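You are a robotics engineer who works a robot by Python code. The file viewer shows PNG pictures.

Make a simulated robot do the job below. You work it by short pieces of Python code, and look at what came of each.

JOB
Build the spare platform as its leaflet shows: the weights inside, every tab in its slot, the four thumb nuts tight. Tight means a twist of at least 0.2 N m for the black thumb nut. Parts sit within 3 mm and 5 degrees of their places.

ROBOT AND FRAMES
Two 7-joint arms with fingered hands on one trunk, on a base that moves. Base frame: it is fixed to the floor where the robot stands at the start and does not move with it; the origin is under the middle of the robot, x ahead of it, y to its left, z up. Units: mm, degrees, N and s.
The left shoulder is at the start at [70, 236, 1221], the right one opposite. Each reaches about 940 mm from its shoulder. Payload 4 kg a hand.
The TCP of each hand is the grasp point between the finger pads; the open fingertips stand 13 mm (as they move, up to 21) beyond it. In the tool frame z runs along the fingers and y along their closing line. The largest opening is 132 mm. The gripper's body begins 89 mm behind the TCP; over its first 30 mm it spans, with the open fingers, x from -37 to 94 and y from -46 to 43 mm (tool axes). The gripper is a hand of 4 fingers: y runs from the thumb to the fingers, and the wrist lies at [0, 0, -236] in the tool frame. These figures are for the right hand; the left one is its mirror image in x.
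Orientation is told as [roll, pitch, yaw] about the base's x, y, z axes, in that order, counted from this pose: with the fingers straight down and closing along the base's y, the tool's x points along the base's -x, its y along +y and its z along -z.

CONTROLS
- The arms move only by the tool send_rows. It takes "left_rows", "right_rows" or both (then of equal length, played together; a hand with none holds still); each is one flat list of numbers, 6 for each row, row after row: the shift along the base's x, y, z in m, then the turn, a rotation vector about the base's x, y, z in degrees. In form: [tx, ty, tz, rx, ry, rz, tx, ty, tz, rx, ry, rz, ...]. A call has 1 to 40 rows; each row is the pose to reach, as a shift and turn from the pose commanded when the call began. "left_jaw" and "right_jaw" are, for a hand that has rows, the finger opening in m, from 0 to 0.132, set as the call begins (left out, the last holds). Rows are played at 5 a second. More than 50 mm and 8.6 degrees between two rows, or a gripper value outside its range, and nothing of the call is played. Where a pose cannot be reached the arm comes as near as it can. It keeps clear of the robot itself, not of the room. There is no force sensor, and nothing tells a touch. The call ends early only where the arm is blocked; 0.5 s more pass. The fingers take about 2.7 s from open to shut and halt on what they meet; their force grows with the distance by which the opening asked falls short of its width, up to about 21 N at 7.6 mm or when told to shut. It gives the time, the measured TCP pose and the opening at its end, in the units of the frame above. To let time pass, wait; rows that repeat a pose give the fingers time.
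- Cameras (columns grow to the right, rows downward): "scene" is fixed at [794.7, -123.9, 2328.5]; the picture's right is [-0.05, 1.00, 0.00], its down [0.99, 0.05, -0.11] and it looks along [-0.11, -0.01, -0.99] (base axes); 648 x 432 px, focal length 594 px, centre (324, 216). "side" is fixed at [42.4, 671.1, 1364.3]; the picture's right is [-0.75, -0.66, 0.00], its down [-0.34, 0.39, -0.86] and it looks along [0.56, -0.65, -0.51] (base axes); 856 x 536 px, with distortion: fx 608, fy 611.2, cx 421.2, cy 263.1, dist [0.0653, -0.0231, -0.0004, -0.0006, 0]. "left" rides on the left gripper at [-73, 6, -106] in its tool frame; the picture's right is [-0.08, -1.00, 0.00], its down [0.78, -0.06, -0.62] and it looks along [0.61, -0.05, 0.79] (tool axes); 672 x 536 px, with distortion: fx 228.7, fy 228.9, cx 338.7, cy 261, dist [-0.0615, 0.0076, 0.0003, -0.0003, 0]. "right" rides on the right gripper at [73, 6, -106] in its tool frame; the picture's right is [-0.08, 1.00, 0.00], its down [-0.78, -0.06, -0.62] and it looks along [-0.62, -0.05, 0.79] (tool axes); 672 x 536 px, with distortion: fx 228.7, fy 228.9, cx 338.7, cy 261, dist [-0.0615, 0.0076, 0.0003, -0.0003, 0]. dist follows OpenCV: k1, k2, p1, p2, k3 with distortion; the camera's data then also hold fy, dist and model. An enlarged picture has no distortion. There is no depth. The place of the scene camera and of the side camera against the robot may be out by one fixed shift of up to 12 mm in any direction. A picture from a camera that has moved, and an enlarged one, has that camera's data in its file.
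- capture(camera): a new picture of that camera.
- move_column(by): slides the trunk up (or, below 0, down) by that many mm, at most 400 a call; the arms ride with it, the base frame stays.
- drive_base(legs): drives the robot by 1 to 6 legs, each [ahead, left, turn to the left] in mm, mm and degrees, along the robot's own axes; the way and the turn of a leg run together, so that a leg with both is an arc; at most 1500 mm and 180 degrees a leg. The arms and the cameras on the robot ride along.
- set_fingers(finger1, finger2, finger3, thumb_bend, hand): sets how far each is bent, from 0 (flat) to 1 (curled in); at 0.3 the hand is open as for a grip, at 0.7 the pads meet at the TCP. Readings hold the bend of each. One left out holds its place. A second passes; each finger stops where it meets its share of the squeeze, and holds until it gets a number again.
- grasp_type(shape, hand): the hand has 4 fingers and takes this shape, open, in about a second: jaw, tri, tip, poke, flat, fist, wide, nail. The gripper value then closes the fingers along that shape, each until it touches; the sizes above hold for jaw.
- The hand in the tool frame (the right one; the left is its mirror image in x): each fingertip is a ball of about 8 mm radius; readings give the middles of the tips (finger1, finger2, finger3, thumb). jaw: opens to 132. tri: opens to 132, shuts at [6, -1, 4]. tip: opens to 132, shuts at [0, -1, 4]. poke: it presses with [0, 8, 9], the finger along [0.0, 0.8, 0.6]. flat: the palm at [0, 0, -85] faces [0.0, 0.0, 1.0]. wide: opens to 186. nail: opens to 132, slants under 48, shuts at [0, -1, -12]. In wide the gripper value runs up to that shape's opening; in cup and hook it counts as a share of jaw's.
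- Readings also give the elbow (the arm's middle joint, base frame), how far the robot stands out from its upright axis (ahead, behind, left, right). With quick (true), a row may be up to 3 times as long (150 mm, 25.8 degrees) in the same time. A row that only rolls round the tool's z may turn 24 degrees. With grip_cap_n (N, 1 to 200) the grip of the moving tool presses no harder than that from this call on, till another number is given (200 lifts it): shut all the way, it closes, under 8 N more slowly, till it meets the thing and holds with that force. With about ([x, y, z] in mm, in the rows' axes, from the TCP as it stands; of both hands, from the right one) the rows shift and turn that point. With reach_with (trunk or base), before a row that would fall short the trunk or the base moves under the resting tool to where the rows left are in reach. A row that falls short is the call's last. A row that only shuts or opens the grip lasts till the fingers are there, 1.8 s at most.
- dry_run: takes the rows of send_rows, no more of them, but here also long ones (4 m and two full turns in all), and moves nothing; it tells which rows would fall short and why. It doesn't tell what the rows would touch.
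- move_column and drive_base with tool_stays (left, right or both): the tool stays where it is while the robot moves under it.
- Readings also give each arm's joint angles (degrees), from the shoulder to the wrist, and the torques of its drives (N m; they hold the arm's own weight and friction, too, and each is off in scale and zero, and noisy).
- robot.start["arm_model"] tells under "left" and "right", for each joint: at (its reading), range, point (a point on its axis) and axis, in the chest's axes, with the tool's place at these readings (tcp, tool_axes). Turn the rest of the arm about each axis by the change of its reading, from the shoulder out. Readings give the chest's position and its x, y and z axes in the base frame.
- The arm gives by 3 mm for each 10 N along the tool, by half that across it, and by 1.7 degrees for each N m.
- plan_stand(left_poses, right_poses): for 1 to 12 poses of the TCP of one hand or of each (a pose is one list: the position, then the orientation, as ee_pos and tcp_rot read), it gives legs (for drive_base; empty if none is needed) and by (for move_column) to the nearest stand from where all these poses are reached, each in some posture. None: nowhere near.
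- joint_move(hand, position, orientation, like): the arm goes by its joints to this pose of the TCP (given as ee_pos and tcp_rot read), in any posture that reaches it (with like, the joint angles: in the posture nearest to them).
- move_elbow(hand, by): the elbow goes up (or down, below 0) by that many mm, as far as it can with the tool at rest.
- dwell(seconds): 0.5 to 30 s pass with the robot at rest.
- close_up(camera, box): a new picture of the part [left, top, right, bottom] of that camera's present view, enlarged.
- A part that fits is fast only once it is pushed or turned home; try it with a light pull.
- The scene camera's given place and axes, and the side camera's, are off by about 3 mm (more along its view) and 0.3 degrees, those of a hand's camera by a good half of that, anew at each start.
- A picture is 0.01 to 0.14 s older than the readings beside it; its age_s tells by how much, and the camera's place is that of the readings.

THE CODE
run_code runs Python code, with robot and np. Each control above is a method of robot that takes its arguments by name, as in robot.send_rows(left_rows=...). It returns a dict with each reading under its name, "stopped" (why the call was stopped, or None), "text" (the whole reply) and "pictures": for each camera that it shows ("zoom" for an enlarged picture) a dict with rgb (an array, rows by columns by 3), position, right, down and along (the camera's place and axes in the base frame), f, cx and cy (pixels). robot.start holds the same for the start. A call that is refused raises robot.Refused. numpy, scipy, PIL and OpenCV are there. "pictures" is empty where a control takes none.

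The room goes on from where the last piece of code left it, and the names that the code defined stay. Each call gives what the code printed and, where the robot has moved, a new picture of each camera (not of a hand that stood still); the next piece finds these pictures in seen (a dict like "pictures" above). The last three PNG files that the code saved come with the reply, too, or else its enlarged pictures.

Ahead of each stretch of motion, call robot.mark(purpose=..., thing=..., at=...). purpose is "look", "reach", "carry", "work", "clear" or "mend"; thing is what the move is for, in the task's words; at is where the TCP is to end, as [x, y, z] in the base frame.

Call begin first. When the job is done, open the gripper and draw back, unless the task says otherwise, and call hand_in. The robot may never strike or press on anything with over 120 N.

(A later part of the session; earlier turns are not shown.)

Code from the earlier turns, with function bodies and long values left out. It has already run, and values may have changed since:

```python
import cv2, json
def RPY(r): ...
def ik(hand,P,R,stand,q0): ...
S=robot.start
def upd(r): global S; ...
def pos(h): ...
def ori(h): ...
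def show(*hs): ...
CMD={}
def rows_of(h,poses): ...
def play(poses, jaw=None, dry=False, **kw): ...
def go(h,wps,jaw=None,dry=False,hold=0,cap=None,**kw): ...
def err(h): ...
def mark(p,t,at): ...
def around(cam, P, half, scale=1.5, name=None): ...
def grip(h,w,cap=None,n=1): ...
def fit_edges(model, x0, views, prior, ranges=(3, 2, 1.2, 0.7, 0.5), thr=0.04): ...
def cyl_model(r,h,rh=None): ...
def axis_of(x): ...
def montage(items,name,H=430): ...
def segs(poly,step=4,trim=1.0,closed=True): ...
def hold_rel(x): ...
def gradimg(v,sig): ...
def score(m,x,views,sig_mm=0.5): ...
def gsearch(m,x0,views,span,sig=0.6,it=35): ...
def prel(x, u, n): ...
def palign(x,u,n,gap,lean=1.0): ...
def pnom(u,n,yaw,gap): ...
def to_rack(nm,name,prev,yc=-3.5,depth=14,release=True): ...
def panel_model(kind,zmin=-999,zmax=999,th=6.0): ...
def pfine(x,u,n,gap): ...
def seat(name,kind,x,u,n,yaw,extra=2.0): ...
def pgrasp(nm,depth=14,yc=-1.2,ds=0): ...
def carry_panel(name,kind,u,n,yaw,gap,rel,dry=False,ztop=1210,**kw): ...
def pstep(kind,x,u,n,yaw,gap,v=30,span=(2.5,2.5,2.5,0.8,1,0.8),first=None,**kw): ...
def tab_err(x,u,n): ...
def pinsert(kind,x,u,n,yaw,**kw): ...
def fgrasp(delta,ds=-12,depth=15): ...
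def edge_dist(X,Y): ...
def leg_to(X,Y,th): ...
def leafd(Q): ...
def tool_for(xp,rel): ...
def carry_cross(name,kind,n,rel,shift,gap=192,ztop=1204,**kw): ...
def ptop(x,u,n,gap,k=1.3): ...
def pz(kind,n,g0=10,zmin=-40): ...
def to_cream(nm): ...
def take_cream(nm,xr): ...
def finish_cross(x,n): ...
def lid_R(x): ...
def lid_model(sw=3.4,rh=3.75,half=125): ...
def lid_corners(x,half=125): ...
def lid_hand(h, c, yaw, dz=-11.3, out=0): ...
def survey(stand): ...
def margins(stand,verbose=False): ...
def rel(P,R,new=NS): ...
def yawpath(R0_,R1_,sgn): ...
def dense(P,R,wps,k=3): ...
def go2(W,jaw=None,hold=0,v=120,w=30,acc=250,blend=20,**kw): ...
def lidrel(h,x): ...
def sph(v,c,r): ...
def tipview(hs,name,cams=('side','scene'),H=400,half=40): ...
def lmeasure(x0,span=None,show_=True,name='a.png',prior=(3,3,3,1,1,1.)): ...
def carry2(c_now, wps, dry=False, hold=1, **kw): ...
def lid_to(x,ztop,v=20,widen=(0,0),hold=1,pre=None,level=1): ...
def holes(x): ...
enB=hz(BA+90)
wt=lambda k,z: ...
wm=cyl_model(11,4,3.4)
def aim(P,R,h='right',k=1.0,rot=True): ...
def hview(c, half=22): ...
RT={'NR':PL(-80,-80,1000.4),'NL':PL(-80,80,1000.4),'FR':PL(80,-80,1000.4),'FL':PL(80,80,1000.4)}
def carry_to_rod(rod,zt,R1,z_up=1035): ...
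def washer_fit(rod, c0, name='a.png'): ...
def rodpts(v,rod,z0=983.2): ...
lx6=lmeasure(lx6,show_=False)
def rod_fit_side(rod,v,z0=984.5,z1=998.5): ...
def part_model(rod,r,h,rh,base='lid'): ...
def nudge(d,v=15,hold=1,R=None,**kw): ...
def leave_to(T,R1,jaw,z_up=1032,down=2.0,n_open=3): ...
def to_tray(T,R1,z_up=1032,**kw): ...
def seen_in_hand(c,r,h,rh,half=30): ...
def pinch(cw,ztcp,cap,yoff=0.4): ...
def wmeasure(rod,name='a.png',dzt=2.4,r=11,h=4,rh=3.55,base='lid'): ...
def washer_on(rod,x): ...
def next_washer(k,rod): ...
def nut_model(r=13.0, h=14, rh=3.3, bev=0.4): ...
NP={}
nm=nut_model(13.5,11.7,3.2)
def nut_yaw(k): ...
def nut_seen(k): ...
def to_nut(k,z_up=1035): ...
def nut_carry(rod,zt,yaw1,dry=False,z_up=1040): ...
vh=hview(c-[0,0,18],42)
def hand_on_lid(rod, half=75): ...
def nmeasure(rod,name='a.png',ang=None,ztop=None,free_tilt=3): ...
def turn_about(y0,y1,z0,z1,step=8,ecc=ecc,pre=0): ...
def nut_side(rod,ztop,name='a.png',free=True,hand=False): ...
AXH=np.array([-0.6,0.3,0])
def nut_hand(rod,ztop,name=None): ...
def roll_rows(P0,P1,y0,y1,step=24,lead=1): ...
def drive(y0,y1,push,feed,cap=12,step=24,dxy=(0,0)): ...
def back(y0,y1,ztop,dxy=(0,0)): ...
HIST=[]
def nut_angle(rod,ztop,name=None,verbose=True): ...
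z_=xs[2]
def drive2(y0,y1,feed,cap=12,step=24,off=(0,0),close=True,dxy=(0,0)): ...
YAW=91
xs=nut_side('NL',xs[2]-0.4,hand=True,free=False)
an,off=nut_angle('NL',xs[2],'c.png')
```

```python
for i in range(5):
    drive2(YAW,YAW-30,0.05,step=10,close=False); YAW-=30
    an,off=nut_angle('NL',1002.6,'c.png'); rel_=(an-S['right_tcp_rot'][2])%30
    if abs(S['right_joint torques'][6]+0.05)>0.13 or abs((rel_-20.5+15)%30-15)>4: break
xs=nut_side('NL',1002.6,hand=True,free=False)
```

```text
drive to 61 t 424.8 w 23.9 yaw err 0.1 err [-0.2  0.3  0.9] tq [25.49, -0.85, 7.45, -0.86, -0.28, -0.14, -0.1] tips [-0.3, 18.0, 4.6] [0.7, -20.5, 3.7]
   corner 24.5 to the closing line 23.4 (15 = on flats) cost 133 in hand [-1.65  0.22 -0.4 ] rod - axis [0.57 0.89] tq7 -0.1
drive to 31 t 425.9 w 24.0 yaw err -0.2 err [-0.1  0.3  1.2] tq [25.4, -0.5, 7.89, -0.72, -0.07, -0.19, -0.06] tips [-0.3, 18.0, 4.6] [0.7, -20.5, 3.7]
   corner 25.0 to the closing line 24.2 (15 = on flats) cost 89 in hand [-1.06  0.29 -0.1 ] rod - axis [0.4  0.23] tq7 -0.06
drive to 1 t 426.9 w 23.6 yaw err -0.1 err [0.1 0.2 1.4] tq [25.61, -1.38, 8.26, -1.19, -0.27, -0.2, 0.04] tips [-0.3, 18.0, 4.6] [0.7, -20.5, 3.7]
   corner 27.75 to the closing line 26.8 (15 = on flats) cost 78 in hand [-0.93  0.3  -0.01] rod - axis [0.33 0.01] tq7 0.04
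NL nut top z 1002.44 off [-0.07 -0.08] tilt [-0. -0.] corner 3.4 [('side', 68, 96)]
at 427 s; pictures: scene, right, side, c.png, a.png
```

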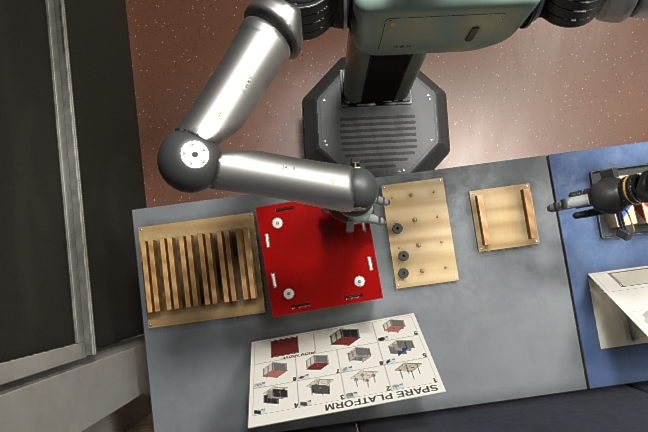

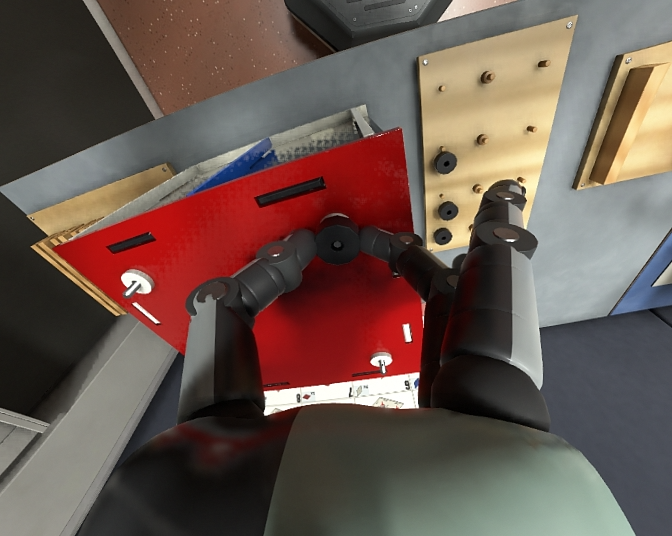

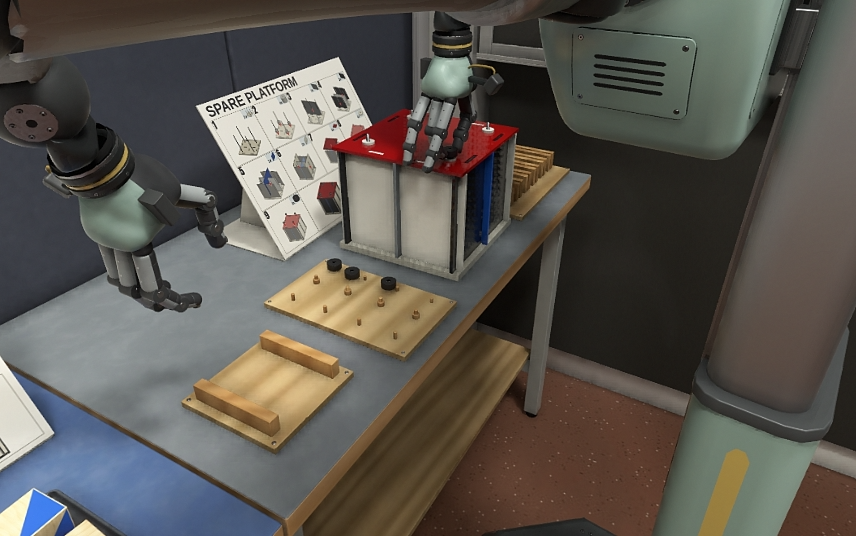

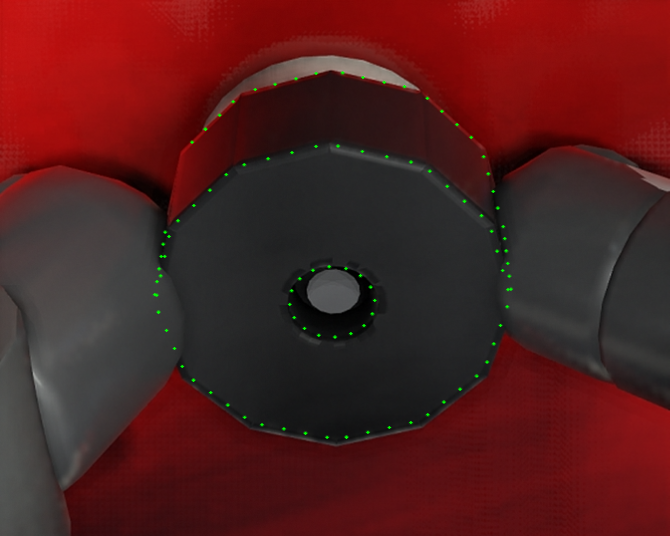

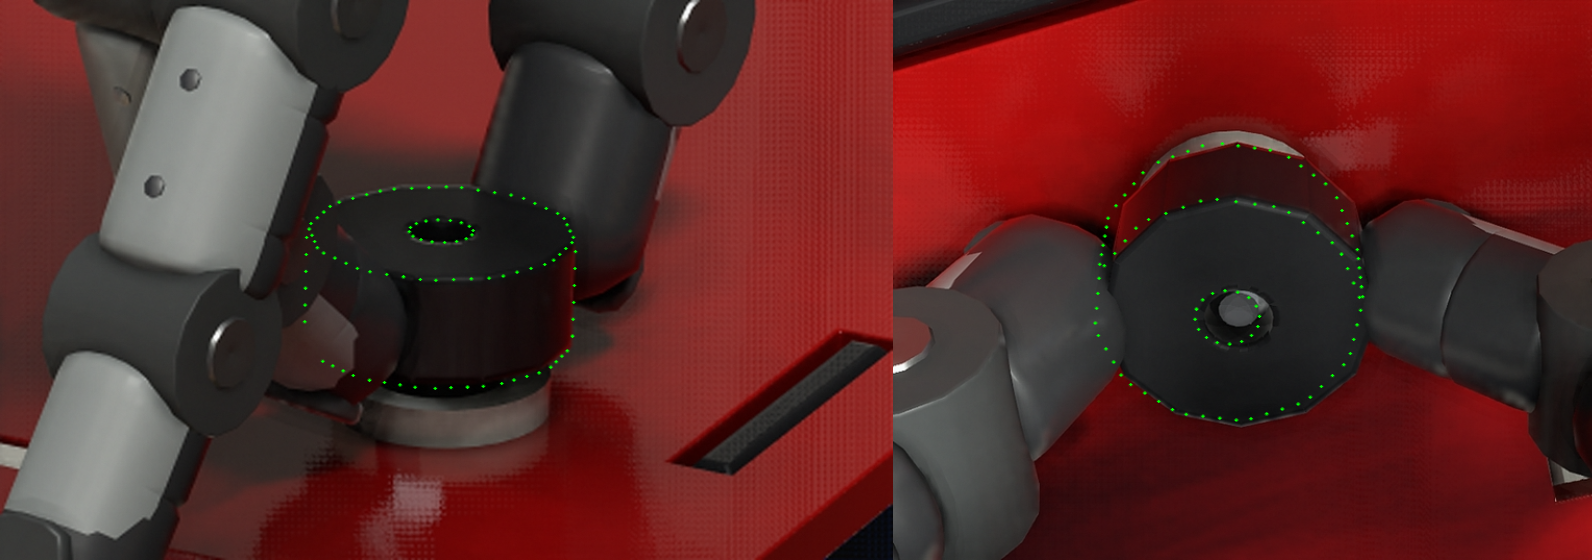

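```python
TQ=[]
for i in range(3):
    drive2(YAW,YAW-20,0.03,step=7,close=False,cap=200); YAW-=20
    an,off=nut_angle('NL',1002.3,'c.png'); TQ.append(S['right_joint torques'][6])
    if TQ[-1]+0.05>0.33: break
xs=nut_side('NL',1002.4,hand=True,free=False); show('right')
```

```text
drive to -19 t 427.7 w 22.9 yaw err 0.1 err [-0.1 -0.1  1.1] tq [24.58, -0.87, 8.5, -0.7, -0.07, -0.2, -0.03] tips [-0.3, 18.0, 4.6] [-0.1, -18.8, 3.1]
   corner 9.5 to the closing line 28.4 (15 = on flats) cost 58 in hand [-1.38  0.74 -0.01] rod - axis [0.88 0.16] tq7 -0.03
drive to -39 t 428.7 w 22.8 yaw err 0.1 err [-0.2  0.1  1.4] tq [25.97, -1.07, 9.34, -1.19, 0.44, -0.21, 0.08] tips [-0.3, 18.0, 4.6] [-0.1, -18.8, 3.1]
   corner 22.0 to the closing line 0.9 (15 = on flats) cost 78 in hand [-1.03  0.4   0.3 ] rod - axis [ 0.39 -0.2 ] tq7 0.08
drive to -59 t 429.6 w 22.8 yaw err 0.1 err [-0.2 -0.1  1.4] tq [25.42, -0.65, 8.61, -1.15, -0.02, -0.4, 0.08] tips [-0.3, 18.0, 4.6] [-0.1, -18.8, 3.1]
   corner 2.5 to the closing line 1.4 (15 = on flats) cost 63 in hand [-1.26  0.47  0.19] rod - axis [ 0.48 -0.48] tq7 0.08
NL nut top z 1002.51 off [-0.06 -0.19] tilt [ 0. -0.] corner 25.3 [('side', 74, 96)]
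t 429.6 stopped None base [220.1, 36.4, 6.2] chest [221.9, 38.0, 1346.6]
  right [638.4, -76.6, 1002.5] [-0.1, 0.0, -58.9] w 22.8 q [103.4, 37.6, -112.5, 126.8, -72.3, 0.0, 152.1] elb [620.0, -347.5, 1402.5] 
    tips [[22.3, 84.9, 1.3], [-0.3, 18.0, 4.6], [-22.7, 78.3, 2.5], [-0.1, -18.8, 3.1]] [0.18, 0.65, 0.26, 0.63]
at 430 s; pictures: scene, right, side, c.png, a.png
```

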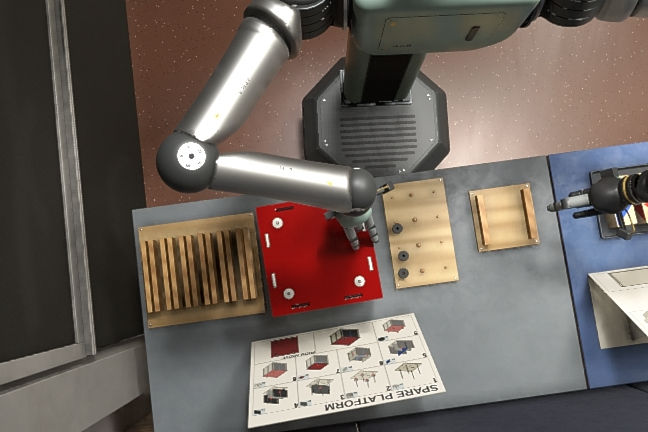

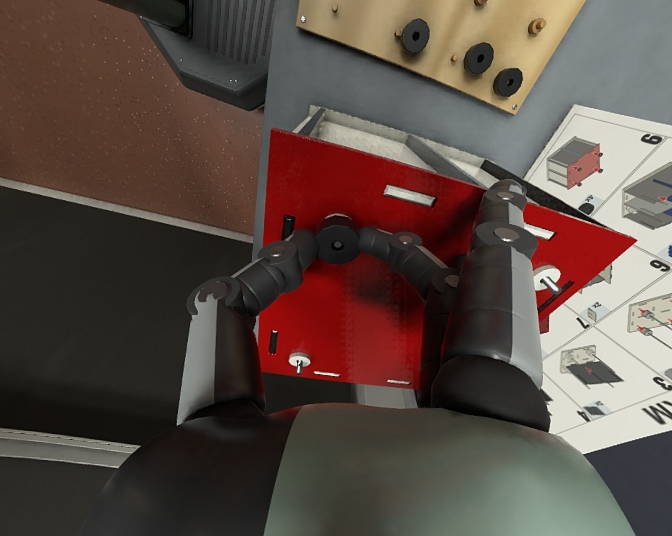

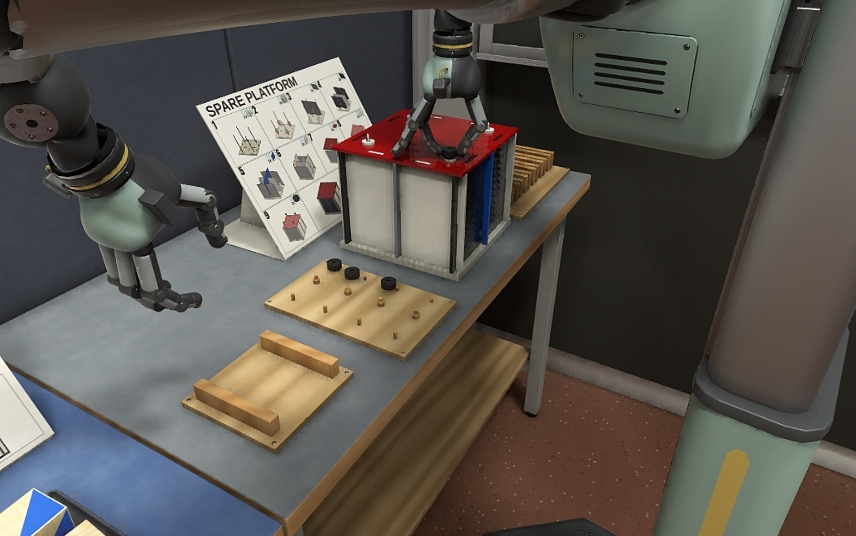

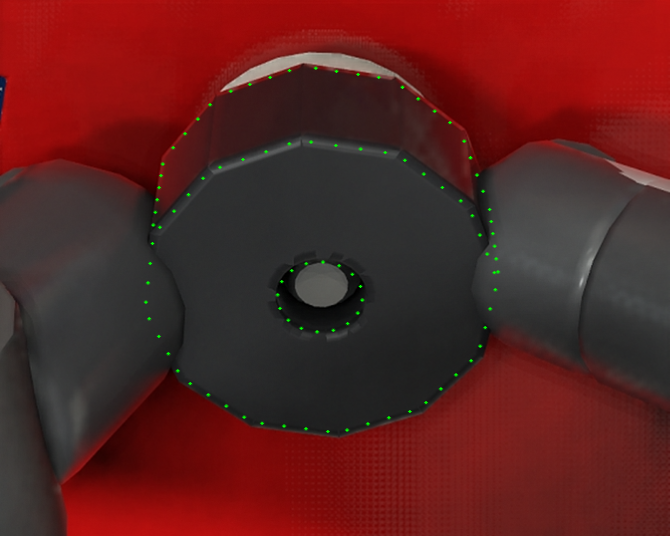

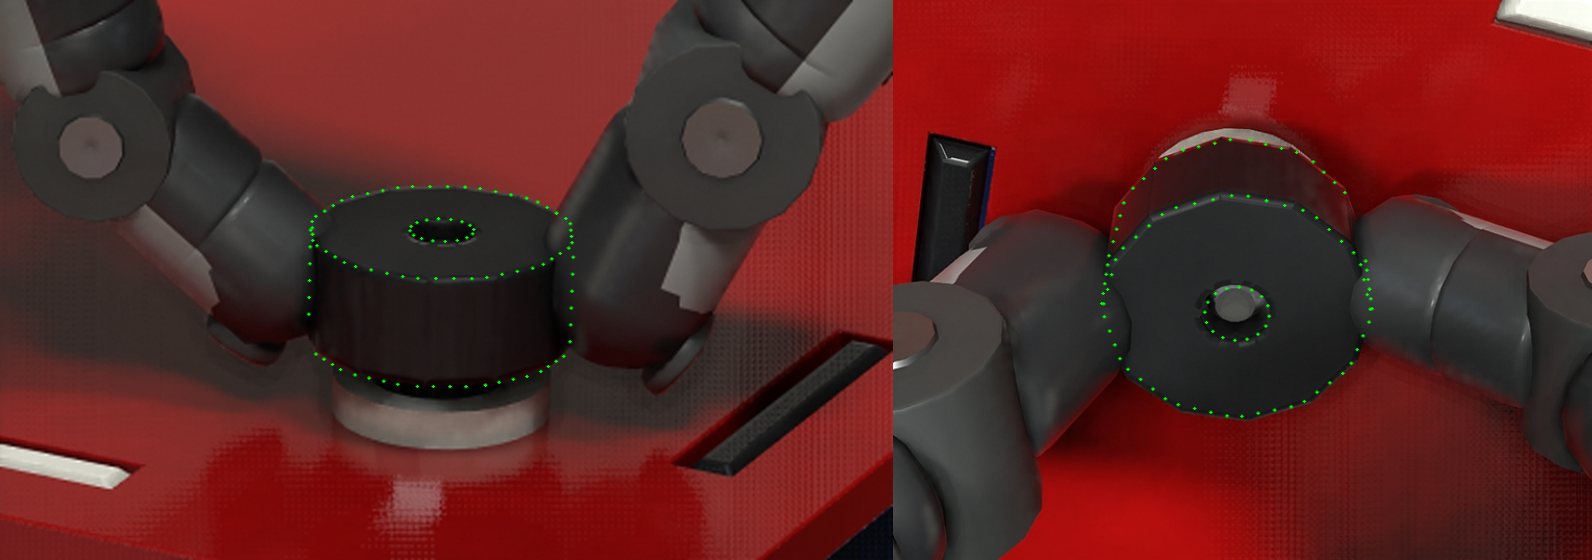

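```python
back(YAW,227.5,1002.4,dxy=(0.6,0)); an,off=nut_angle('NL',1002.4); YAW=227.5
drive2(YAW,YAW-60,0.1,step=12,off=0.5*off,cap=200); YAW-=60; an,off=nut_angle('NL',1002.3,'c.png')
for i in range(5):
    if S['right_joint torques'][6]+0.05>0.33: break
    drive2(YAW,YAW-30,0.05,step=10,close=False,cap=200); YAW-=30; an,off=nut_angle('NL',1002.2,'c.png')
xs=nut_side('NL',1002.2,hand=True,free=False); show('right')
```

```text
corner 1.75 to the closing line 14.3 (15 = on flats) cost 167 in hand [-1.37  0.33  1.3 ] rod - axis [-0.51 -0.58] tq7 -0.07
drive to 167.5 t 436.6 w 23.3 yaw err 0.5 err [1.  0.3 2.4] tq [22.78, -1.35, 6.54, -1.66, 0.1, -0.16, 0.16] tips [0.4, 16.6, 4.0] [0.1, -18.6, 3.1]
   corner 20.75 to the closing line 2.8 (15 = on flats) cost 298 in hand [-0.57 -0.83  1.1 ] rod - axis [0.27 1.1 ] tq7 0.16
drive to 137.5 t 437.5 w 23.3 yaw err 0.4 err [1.2 0.1 2.2] tq [21.46, -1.46, 6.45, -1.59, -0.02, -0.17, 0.3] tips [0.4, 16.6, 4.0] [0.1, -18.6, 3.1]
   corner 4.0 to the closing line 16.1 (15 = on flats) cost 135 in hand [-1.95  0.79  1.  ] rod - axis [-1.32  0.54] tq7 0.3
NL nut top z 1002.13 off [0.01 0.01] tilt [-0.  0.] corner 28.0 [('side', 68, 96)]
t 437.5 stopped None base [220.1, 36.4, 6.2] chest [223.0, 38.9, 1344.2]
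  right [640.2, -76.7, 1003.2] [-0.1, 0.3, 137.9] w 23.3 q [109.9, 35.4, -119.9, 127.7, -66.1, 1.8, -43.3] elb [617.8, -338.1, 1430.9] 
    tips [[22.9, 83.6, 2.5], [0.4, 16.6, 4.0], [-22.8, 85.1, 1.4], [0.1, -18.6, 3.1]] [0.18, 0.65, 0.18, 0.63]
at 437 s; pictures: scene, right, side, c.png, a.png
```

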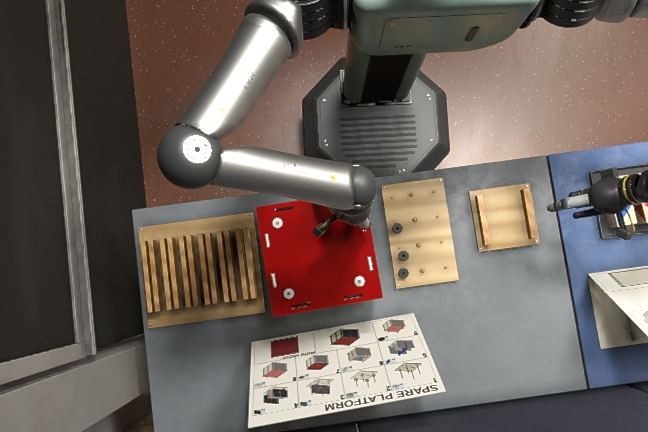

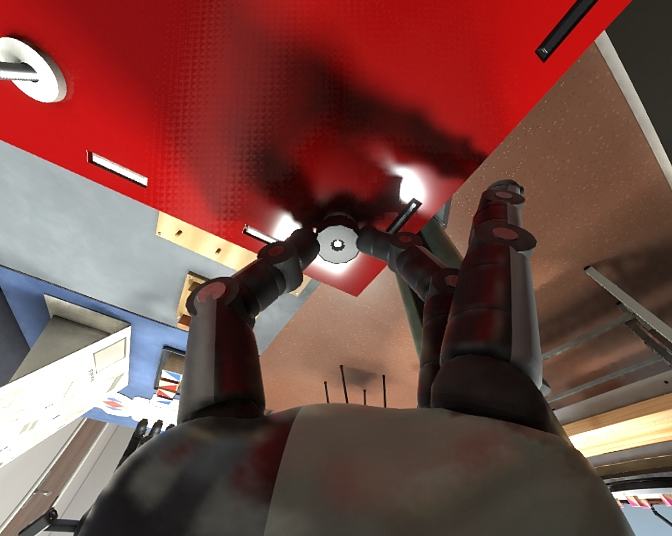

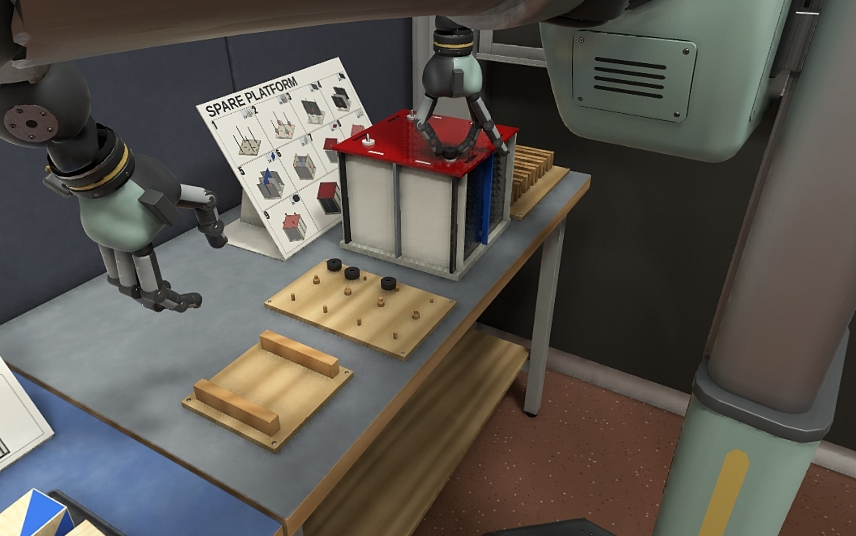

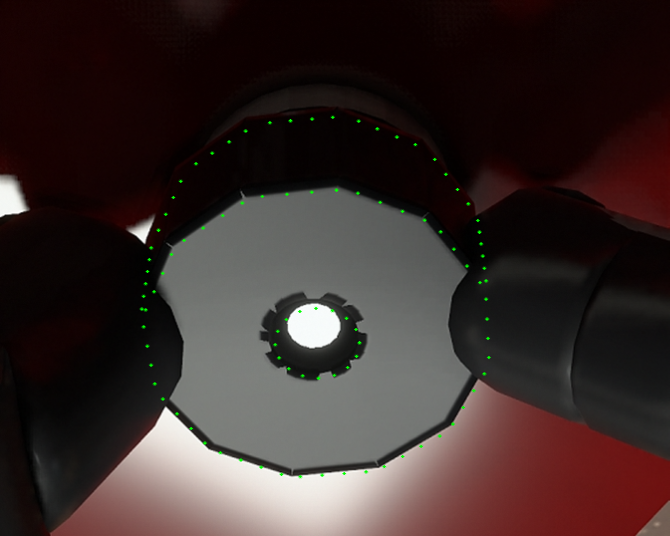

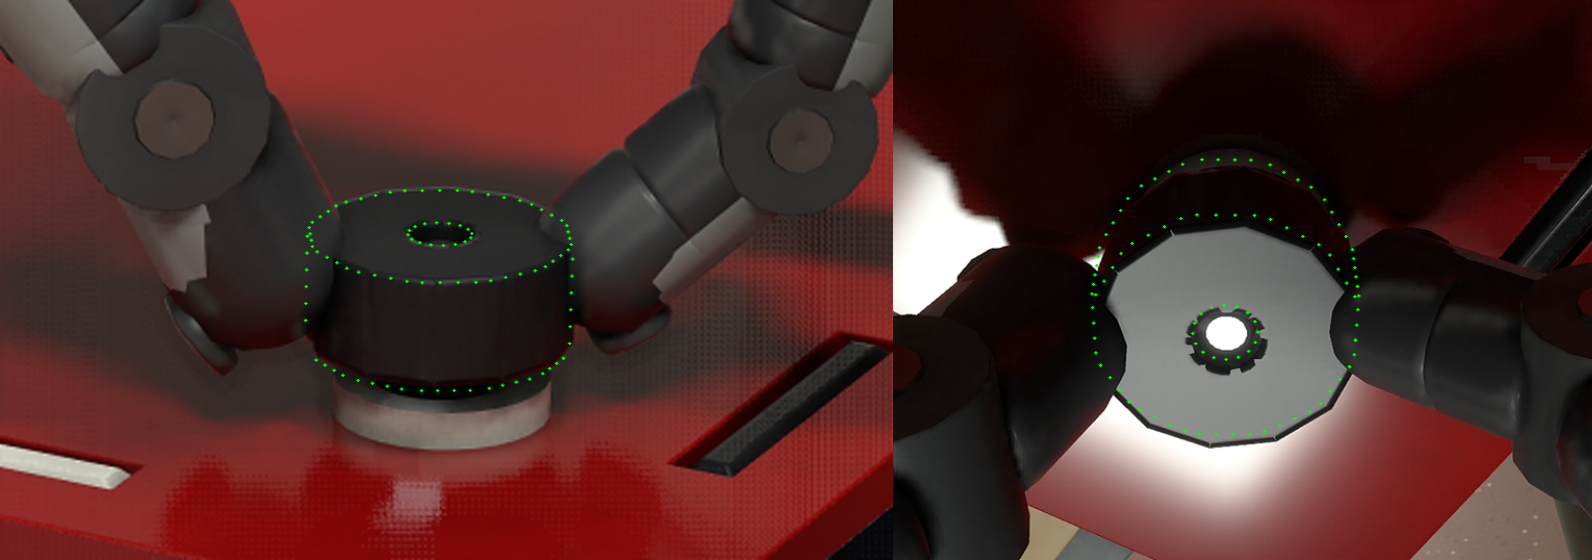

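```python
for i in range(2):
    upd(robot.dwell(seconds=0.5)); print(S['right_joint torques'][6],S['right_tcp_rot'][2]-YAW)
an,off=nut_angle('NL',1002.2)
mark('clear','black thumb nut',np.r_[RT['NL'][:2],1035])
grip('right',36,n=1); an,off=nut_angle('NL',1002.2); NUT={'NL':an}; print(S['right_tcp_rot'][2]-YAW)
lx7=lmeasure(lx6,show_=False)
mark('reach','black thumb nut',np.r_[NP['n4'][:2],804.8]); print(nut_yaw('n4'))
def to_nut(k,y0,z_up=1035,dry=False):
    P,R=CMD['right']; T=np.r_[NP[k][:2],808.5]; y1=nut_yaw(k); Y=lambda f: RPY([0,0,y0+(y1-y0)*f]); B=np.r_[(T+enB*18)[:2],z_up]; A=np.r_[P[:2],z_up]
    return go('right',[(A,Y(0.03),90),((A+B)/2,Y(0.5)),(B,Y(0.95)),(T+enB*14+[0,0,110],Y(1)),(T+[0,0,35],Y(1)),(T,Y(1),60)],v=170,w=40,acc=280,blend=30,hold=2,dry=dry)
to_nut('n4',YAW); show('right'); print(err('right'))
xn=nut_seen('n4')
```

```text
0.24 0.5999999999999943
0.32 0.5999999999999943
   corner 5.0 to the closing line 16.9 (15 = on flats) cost 148 in hand [-1.84  0.71  1.09] rod - axis [-1.2   0.52] tq7 0.32
   corner 6.25 to the closing line 18.8 (15 = on flats) cost 132 in hand [-1.63  1.05  0.39] rod - axis [-1.26  0.14] tq7 -0.1
0.0
lid [ 735.37 -136.64  983.07   12.84   -0.06   -0.04] [('side', 246, 344), ('scene', 141, 344)]
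0.544382623336805
t 446.4 stopped None base [220.1, 36.4, 6.2] chest [222.9, 39.6, 1349.4]
  right [768.7, 78.1, 808.5] [-0.5, 0.1, 0.4] w 37.0 q [79.8, 1.1, -120.4, 63.0, -58.5, 3.9, 71.4] elb [648.8, -134.2, 1272.8] 
    tips [[23.1, 101.5, -12.0], [0.1, 26.1, 5.8], [-22.8, 102.6, -12.1], [-0.9, -28.1, 3.0]] [0.02, 0.59, 0.0, 0.58]
(array([ 0.3 , -1.27,  0.  ]), array([-0.5 ,  0.1 , -0.14]))
in tool frame [1.95 1.92 3.19] vs fixed cameras [-1.67  0.61] corner 20.4 [('hand', 86, 96)]
at 446 s; pictures: scene, right, side, c.png
```

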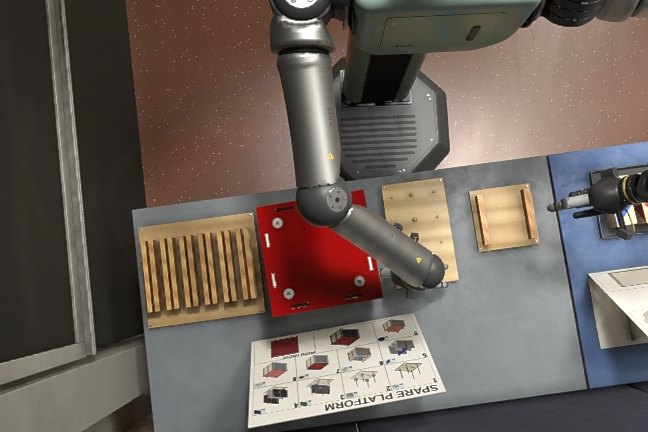

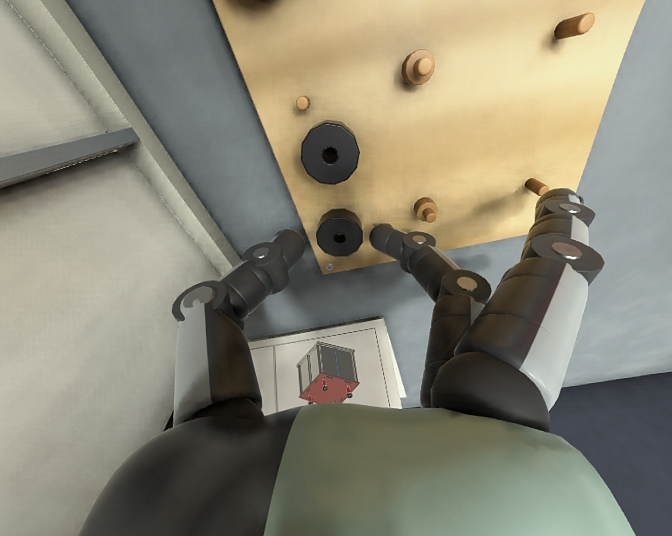

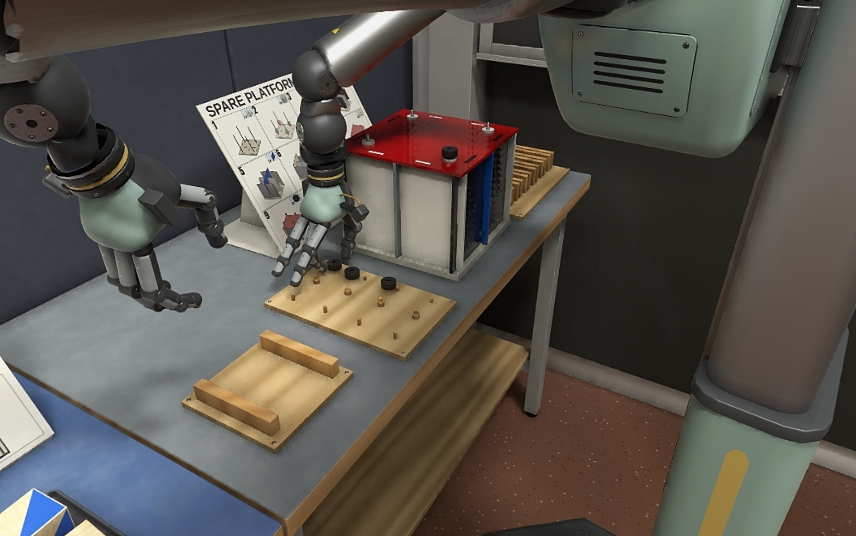

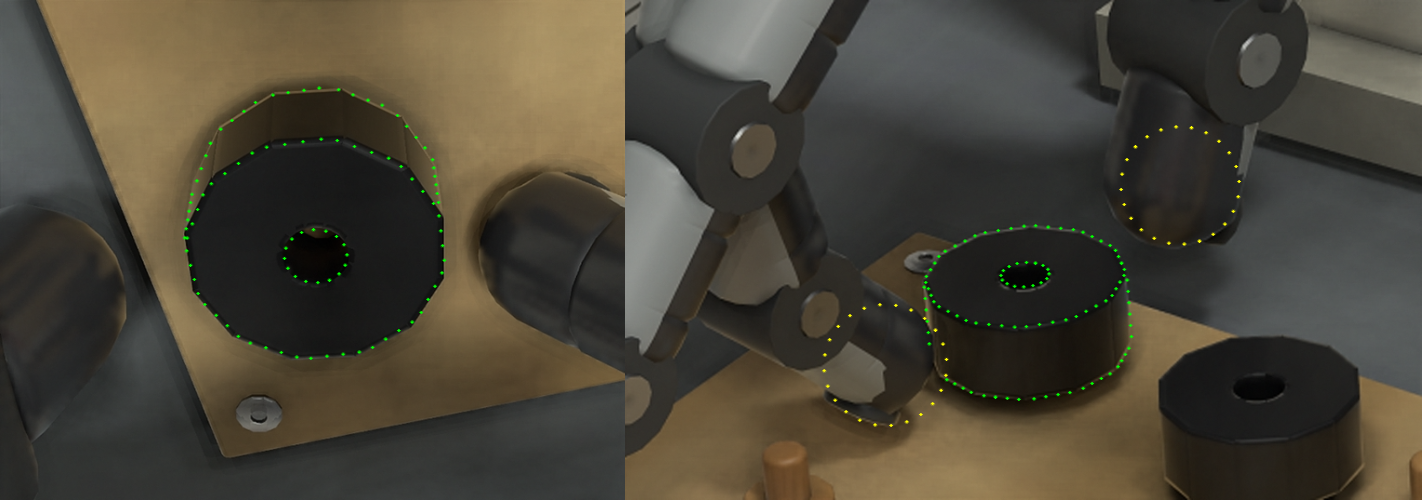

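```python
cw=pos('right')+ori('right')@[1.5,1.8,3]
pinch(cw,804.8,12)
def stroke_range(rod,cands):
    P,R=CMD['right']; T=np.r_[RT[rod][:2],1012]
    for y,span in cands:
        ps=[(P+[0,0,100],R),(P+[0,0,230],R)]+[(T,RPY([0,0,y*f])) for f in np.linspace(0.1,1,12)]+[(T,RPY([0,0,y-span*i/14])) for i in range(1,15)]
        print(y,span,robot.dry_run(right_rows=rows_of('right',ps))['text'].split('\n')[0][:170])
stroke_range('FR',[(225,330),(215,330),(205,330)])
for y in(210,-100):
    q,e,pts=ik('right',np.r_[RT['FR'][:2],1005],RPY([0,0,y]),(220,36.4,6.2,1345),np.array([109,39,-125,88,-67,15,53.-y])); print(y,np.round(q))
```

```text
pinch 19.6 [[23.2, 94.5, -6.3], [-0.1, 16.8, 4.8], [-23.2, 94.2, -5.1], [0.9, -19.9, 3.0]] [767.8  79.7 805.7]
225 330 every row is in reach
215 330 every row is in reach
205 330 every row is in reach
210 [ 109.   37. -129.   87.  -64.   17. -156.]
-100 [ 104.   40. -119.   85.  -71.   13.  151.]
at 449 s; pictures: scene, right, side
```

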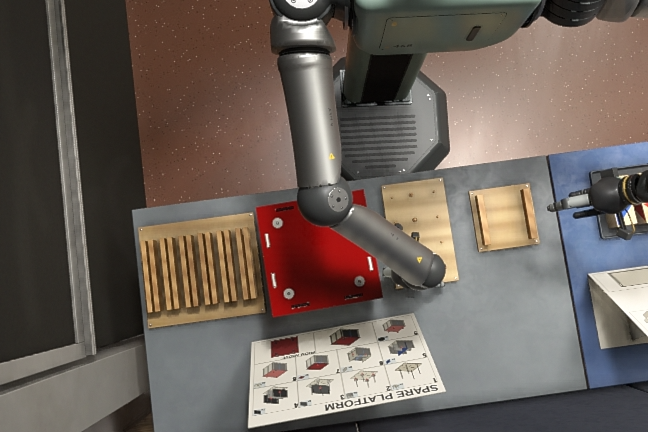

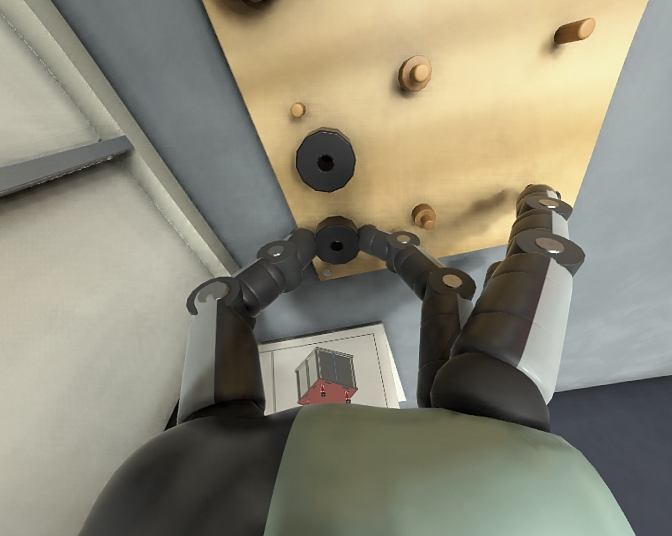

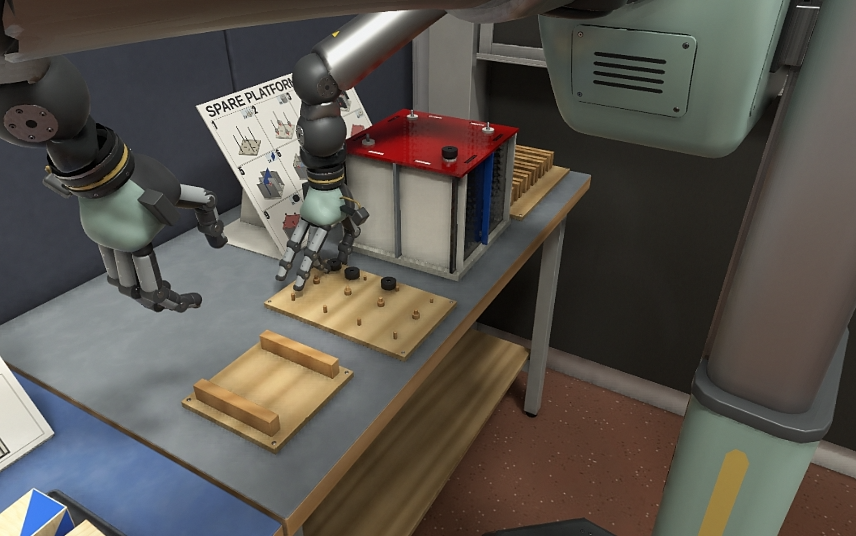

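```python
WC={}; it=[]
def washer_ref(rod):
    c=np.r_[RT[rod][:2],987.2]; vs_=[around('side',c+[0,0,4],14,1),around('scene',c,12,1)]
    x,info=fit_edges(cyl_model(11,4),np.r_[c,0,0],vs_,np.array([1,1,1,.01,.01]),ranges=(1.2,0.8,0.5)); WC[rod]=x[:3]
    t=np.linspace(0,2*np.pi,20,endpoint=False)
    mt=lambda y,v:(np.r_[y[:2],1000.4]+1.9*np.c_[np.cos(t),np.sin(t),0*t],np.c_[-np.sin(t),np.cos(t),0*t])
    y,i2=fit_edges(mt,RT[rod][:2],vs_[1:],np.array([1,1.]),ranges=(0.8,0.5))
    print(rod,'washer - rod',np.round(x[:3]-c,2),info,'tip',np.round(y-RT[rod][:2],2),i2)
    return [(v_,[(wm(x,v_)[0],(0,255,0)),(mt(y,v_)[0],(255,0,255))]) for v_ in vs_]
it=washer_ref('FR')+washer_ref('NR'); montage(it,'b.png',H=310)
mark('carry','black thumb nut',np.r_[RT['FR'][:2],1006])
nut_carry('FR',1018,195); show('right'); print(err('right'))
def nmeasure(rod,name='a.png',ztop=None,free_tilt=2):
    c=np.r_[CMD['right'][0][:2],CMD['right'][0][2]+1.5 if ztop is None else ztop]
    vh=hview(c-[0,0,12],40); vs=around('side',c-[0,0,14],20,1); wc=WC[rod]
    d=vh.pose()[0]-wc; a0=np.arctan2(d[1],d[0]); t=a0+np.linspace(-1.15,1.15,24); U=np.c_[np.cos(t),np.sin(t),0*t]; Tn=np.c_[-np.sin(t),np.cos(t),0*t]
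    WA=(np.vstack([wc+11*U,wc-[0,0,4]+11*U[2:-2]]),np.vstack([Tn,Tn[2:-2]]))
    mb=lambda s,v:(WA[0]+[s[0],s[1],0],WA[1])
    s=gsearch(mb,[0,0],[vh],(3,3),it=15,sig=0.4); s,_=fit_edges(mb,s,[vh],np.array([2,2.]),ranges=(0.6,0.5))
    def m(x,v):
        P,T=nm(x,v)
        return (P+[s[0],s[1],0],T) if v.cam=='hand' else (P,T)
    x=gsearch(m,np.r_[c,0,0,15],[vh,vs],(3.5,3.5,2.5,free_tilt,free_tilt,15),it=30,sig=0.4)
    x,info=fit_edges(m,x,[vh,vs],np.array([1,1,1,1,1,5.]),ranges=(0.7,0.5))
    bot=x[:3]-axis_of(x)*15
    print(rod,'nut foot - rod',np.round(bot[:2]-RT[rod][:2],2),'top - rod',np.round(x[:2]-RT[rod][:2],2),'top z',round(x[2],2),'gap',round(bot[2]-1000.4,2),'tilt',np.round(x[3:5],1),'cam shift',np.round(s,2),'in hand',np.round((x[:3]+[s[0],s[1],0]-pos('right'))@ori('right'),2),'vs cmd',np.round(x[:3]-CMD['right'][0],2),info)
    montage([(vh,[(m(x,vh)[0],(0,255,0)),(mb(s,vh)[0],(0,255,255))]),(vs,[(m(x,vs)[0],(0,255,0)),(rodpts(vs,rod,987.3),(0,255,255))])],name,H=600)
    return x
xn=nmeasure('FR')
```

```text
FR washer - rod [ 0.26 -0.9   0.24] [('side', 96, 96), ('scene', 46, 60)] tip [ 0.42 -0.15] [('scene', 18, 20)]
NR washer - rod [-0.66 -0.7   0.26] [('side', 96, 96), ('scene', 44, 60)] tip [ 0.08 -0.21] [('scene', 20, 20)]
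t 455.6 stopped None base [220.1, 36.4, 6.2] chest [222.5, 37.9, 1345.9]
  right [830.8, -199.2, 1018.5] [-0.2, -0.1, -165.1] w 19.7 q [110.8, 38.8, -127.5, 88.3, -66.1, 16.8, -141.0] elb [607.7, -358.7, 1431.1] 
    tips [[23.1, 78.4, 4.3], [-0.1, 16.8, 4.8], [-22.5, 81.9, 2.6], [0.9, -19.9, 3.0]] [0.27, 0.64, 0.23, 0.63]
(array([-0.31, -1.85,  0.5 ]), array([ 0.17,  0.15, -0.1 ]))
FR nut foot - rod [ 0.06 -0.86] top - rod [ 0.3  -0.65] top z 1018.72 gap 3.32 tilt [0.9 0.8] cam shift [-1.85 -0.94] in hand [-1.13 -0.57 -0.21] vs cmd [ 0.3  -0.65  0.72] [('hand', 75, 96), ('side', 62, 96)]
at 456 s; pictures: scene, right, side, b.png, a.png
```

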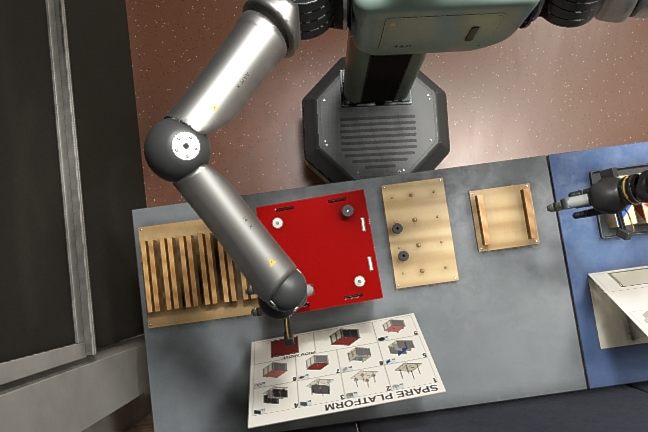

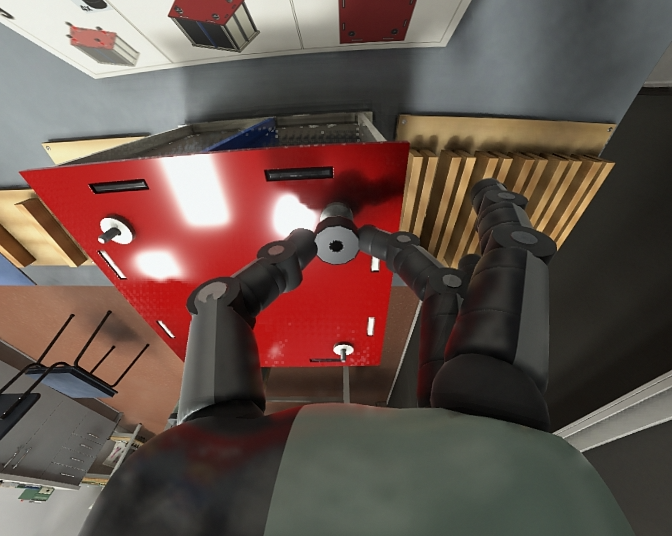

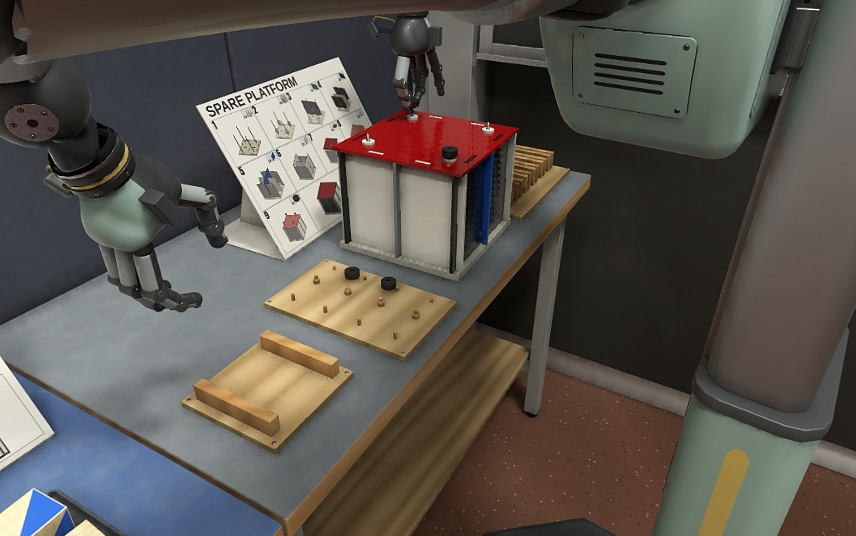

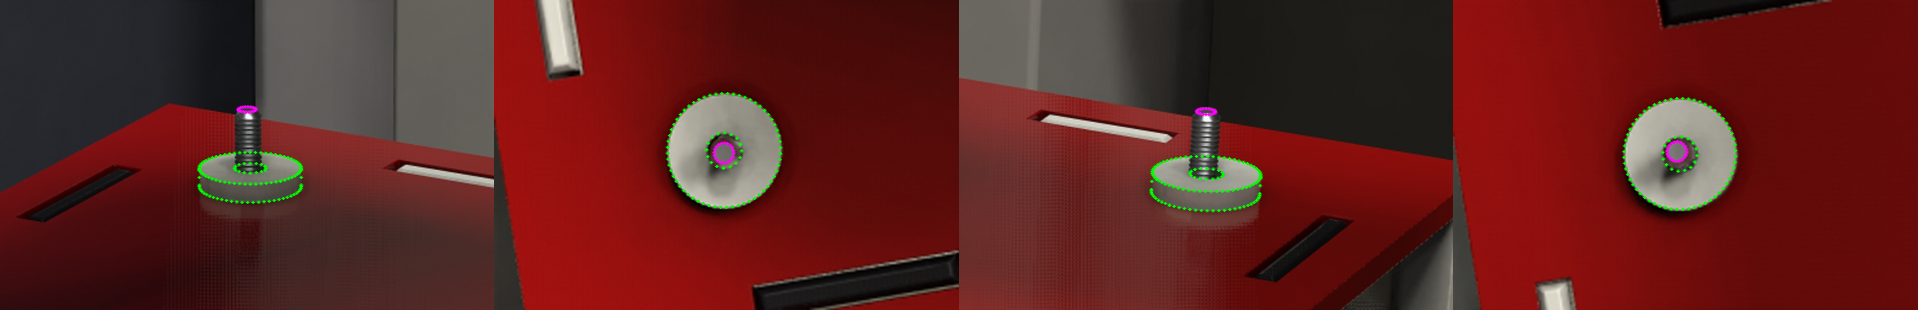

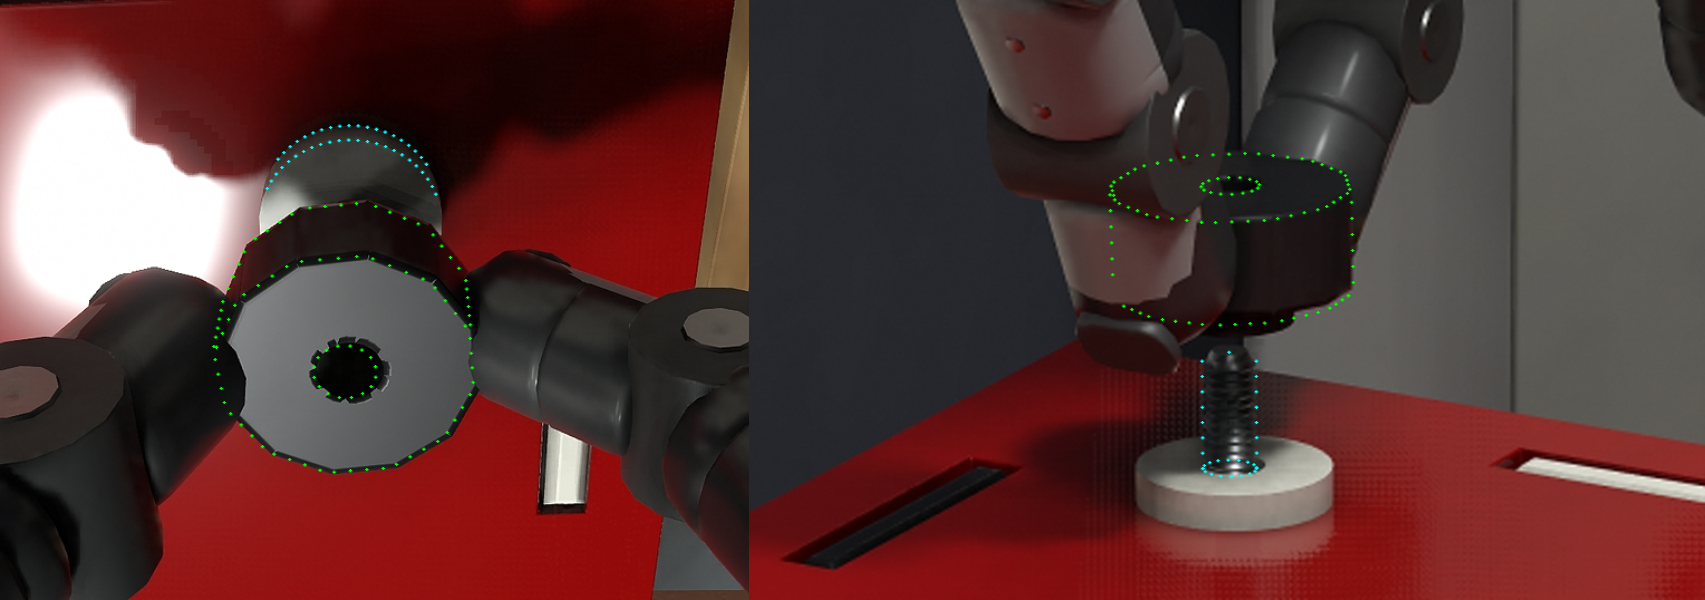

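```python
nm_full=nut_model(13.45,11.7,3.6)
def nm(x,v):
    P,T=nm_full(x,v)
    if v.cam=='hand':   # leave out what the fingertips may hide (fixed count of points)
        n=48; y=ori('right')[:,1]; w=np.abs((P[:n]-x[:3])@y); keep=np.r_[np.sort(np.argsort(w)[:32]),np.arange(n,len(P)-12)]
        P,T=P[keep],T[keep]
    return P,T
print(len(nm_full(xn,vh)[0]),len(segs(np.c_[13.3*np.cos(np.radians(30*np.arange(12))),13.3*np.sin(np.radians(30*np.arange(12))),np.zeros(12)],step=1.7,trim=0.8)[0]))
xn=nmeasure('FR')
e=xn[:2]-RT['FR'][:2]-[0.3,-0.1]; d=-e-np.array([0,0.6]); print(d)
nudge(np.r_[d,1.2-(xn[2]-15-1000.4)],v=5,hold=2); print(err('right'))
xn=nmeasure('FR','b.png')
```

```text
96 48
FR nut foot - rod [ 0.53 -0.74] top - rod [ 0.34 -0.99] top z 1018.87 gap 3.47 tilt [-0.7 -1. ] cam shift [-1.85 -0.94] in hand [-1.17 -0.23 -0.37] vs cmd [ 0.34 -0.99  0.87] [('hand', 60, 68), ('side', 65, 96)]
[-0.04  0.29]
(array([ 0.23, -1.14,  1.27]), array([ 0.19,  0.05, -0.2 ]))
FR nut foot - rod [1.06 0.64] top - rod [0.67 0.36] top z 1017.31 gap 1.92 tilt [-1.5 -1.1] cam shift [-1.64 -1.39] in hand [-1.16 -0.12 -0.31] vs cmd [0.72 0.07 1.58] [('hand', 61, 68), ('side', 64, 96)]
at 457 s; pictures: scene, side, a.png, b.png
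```

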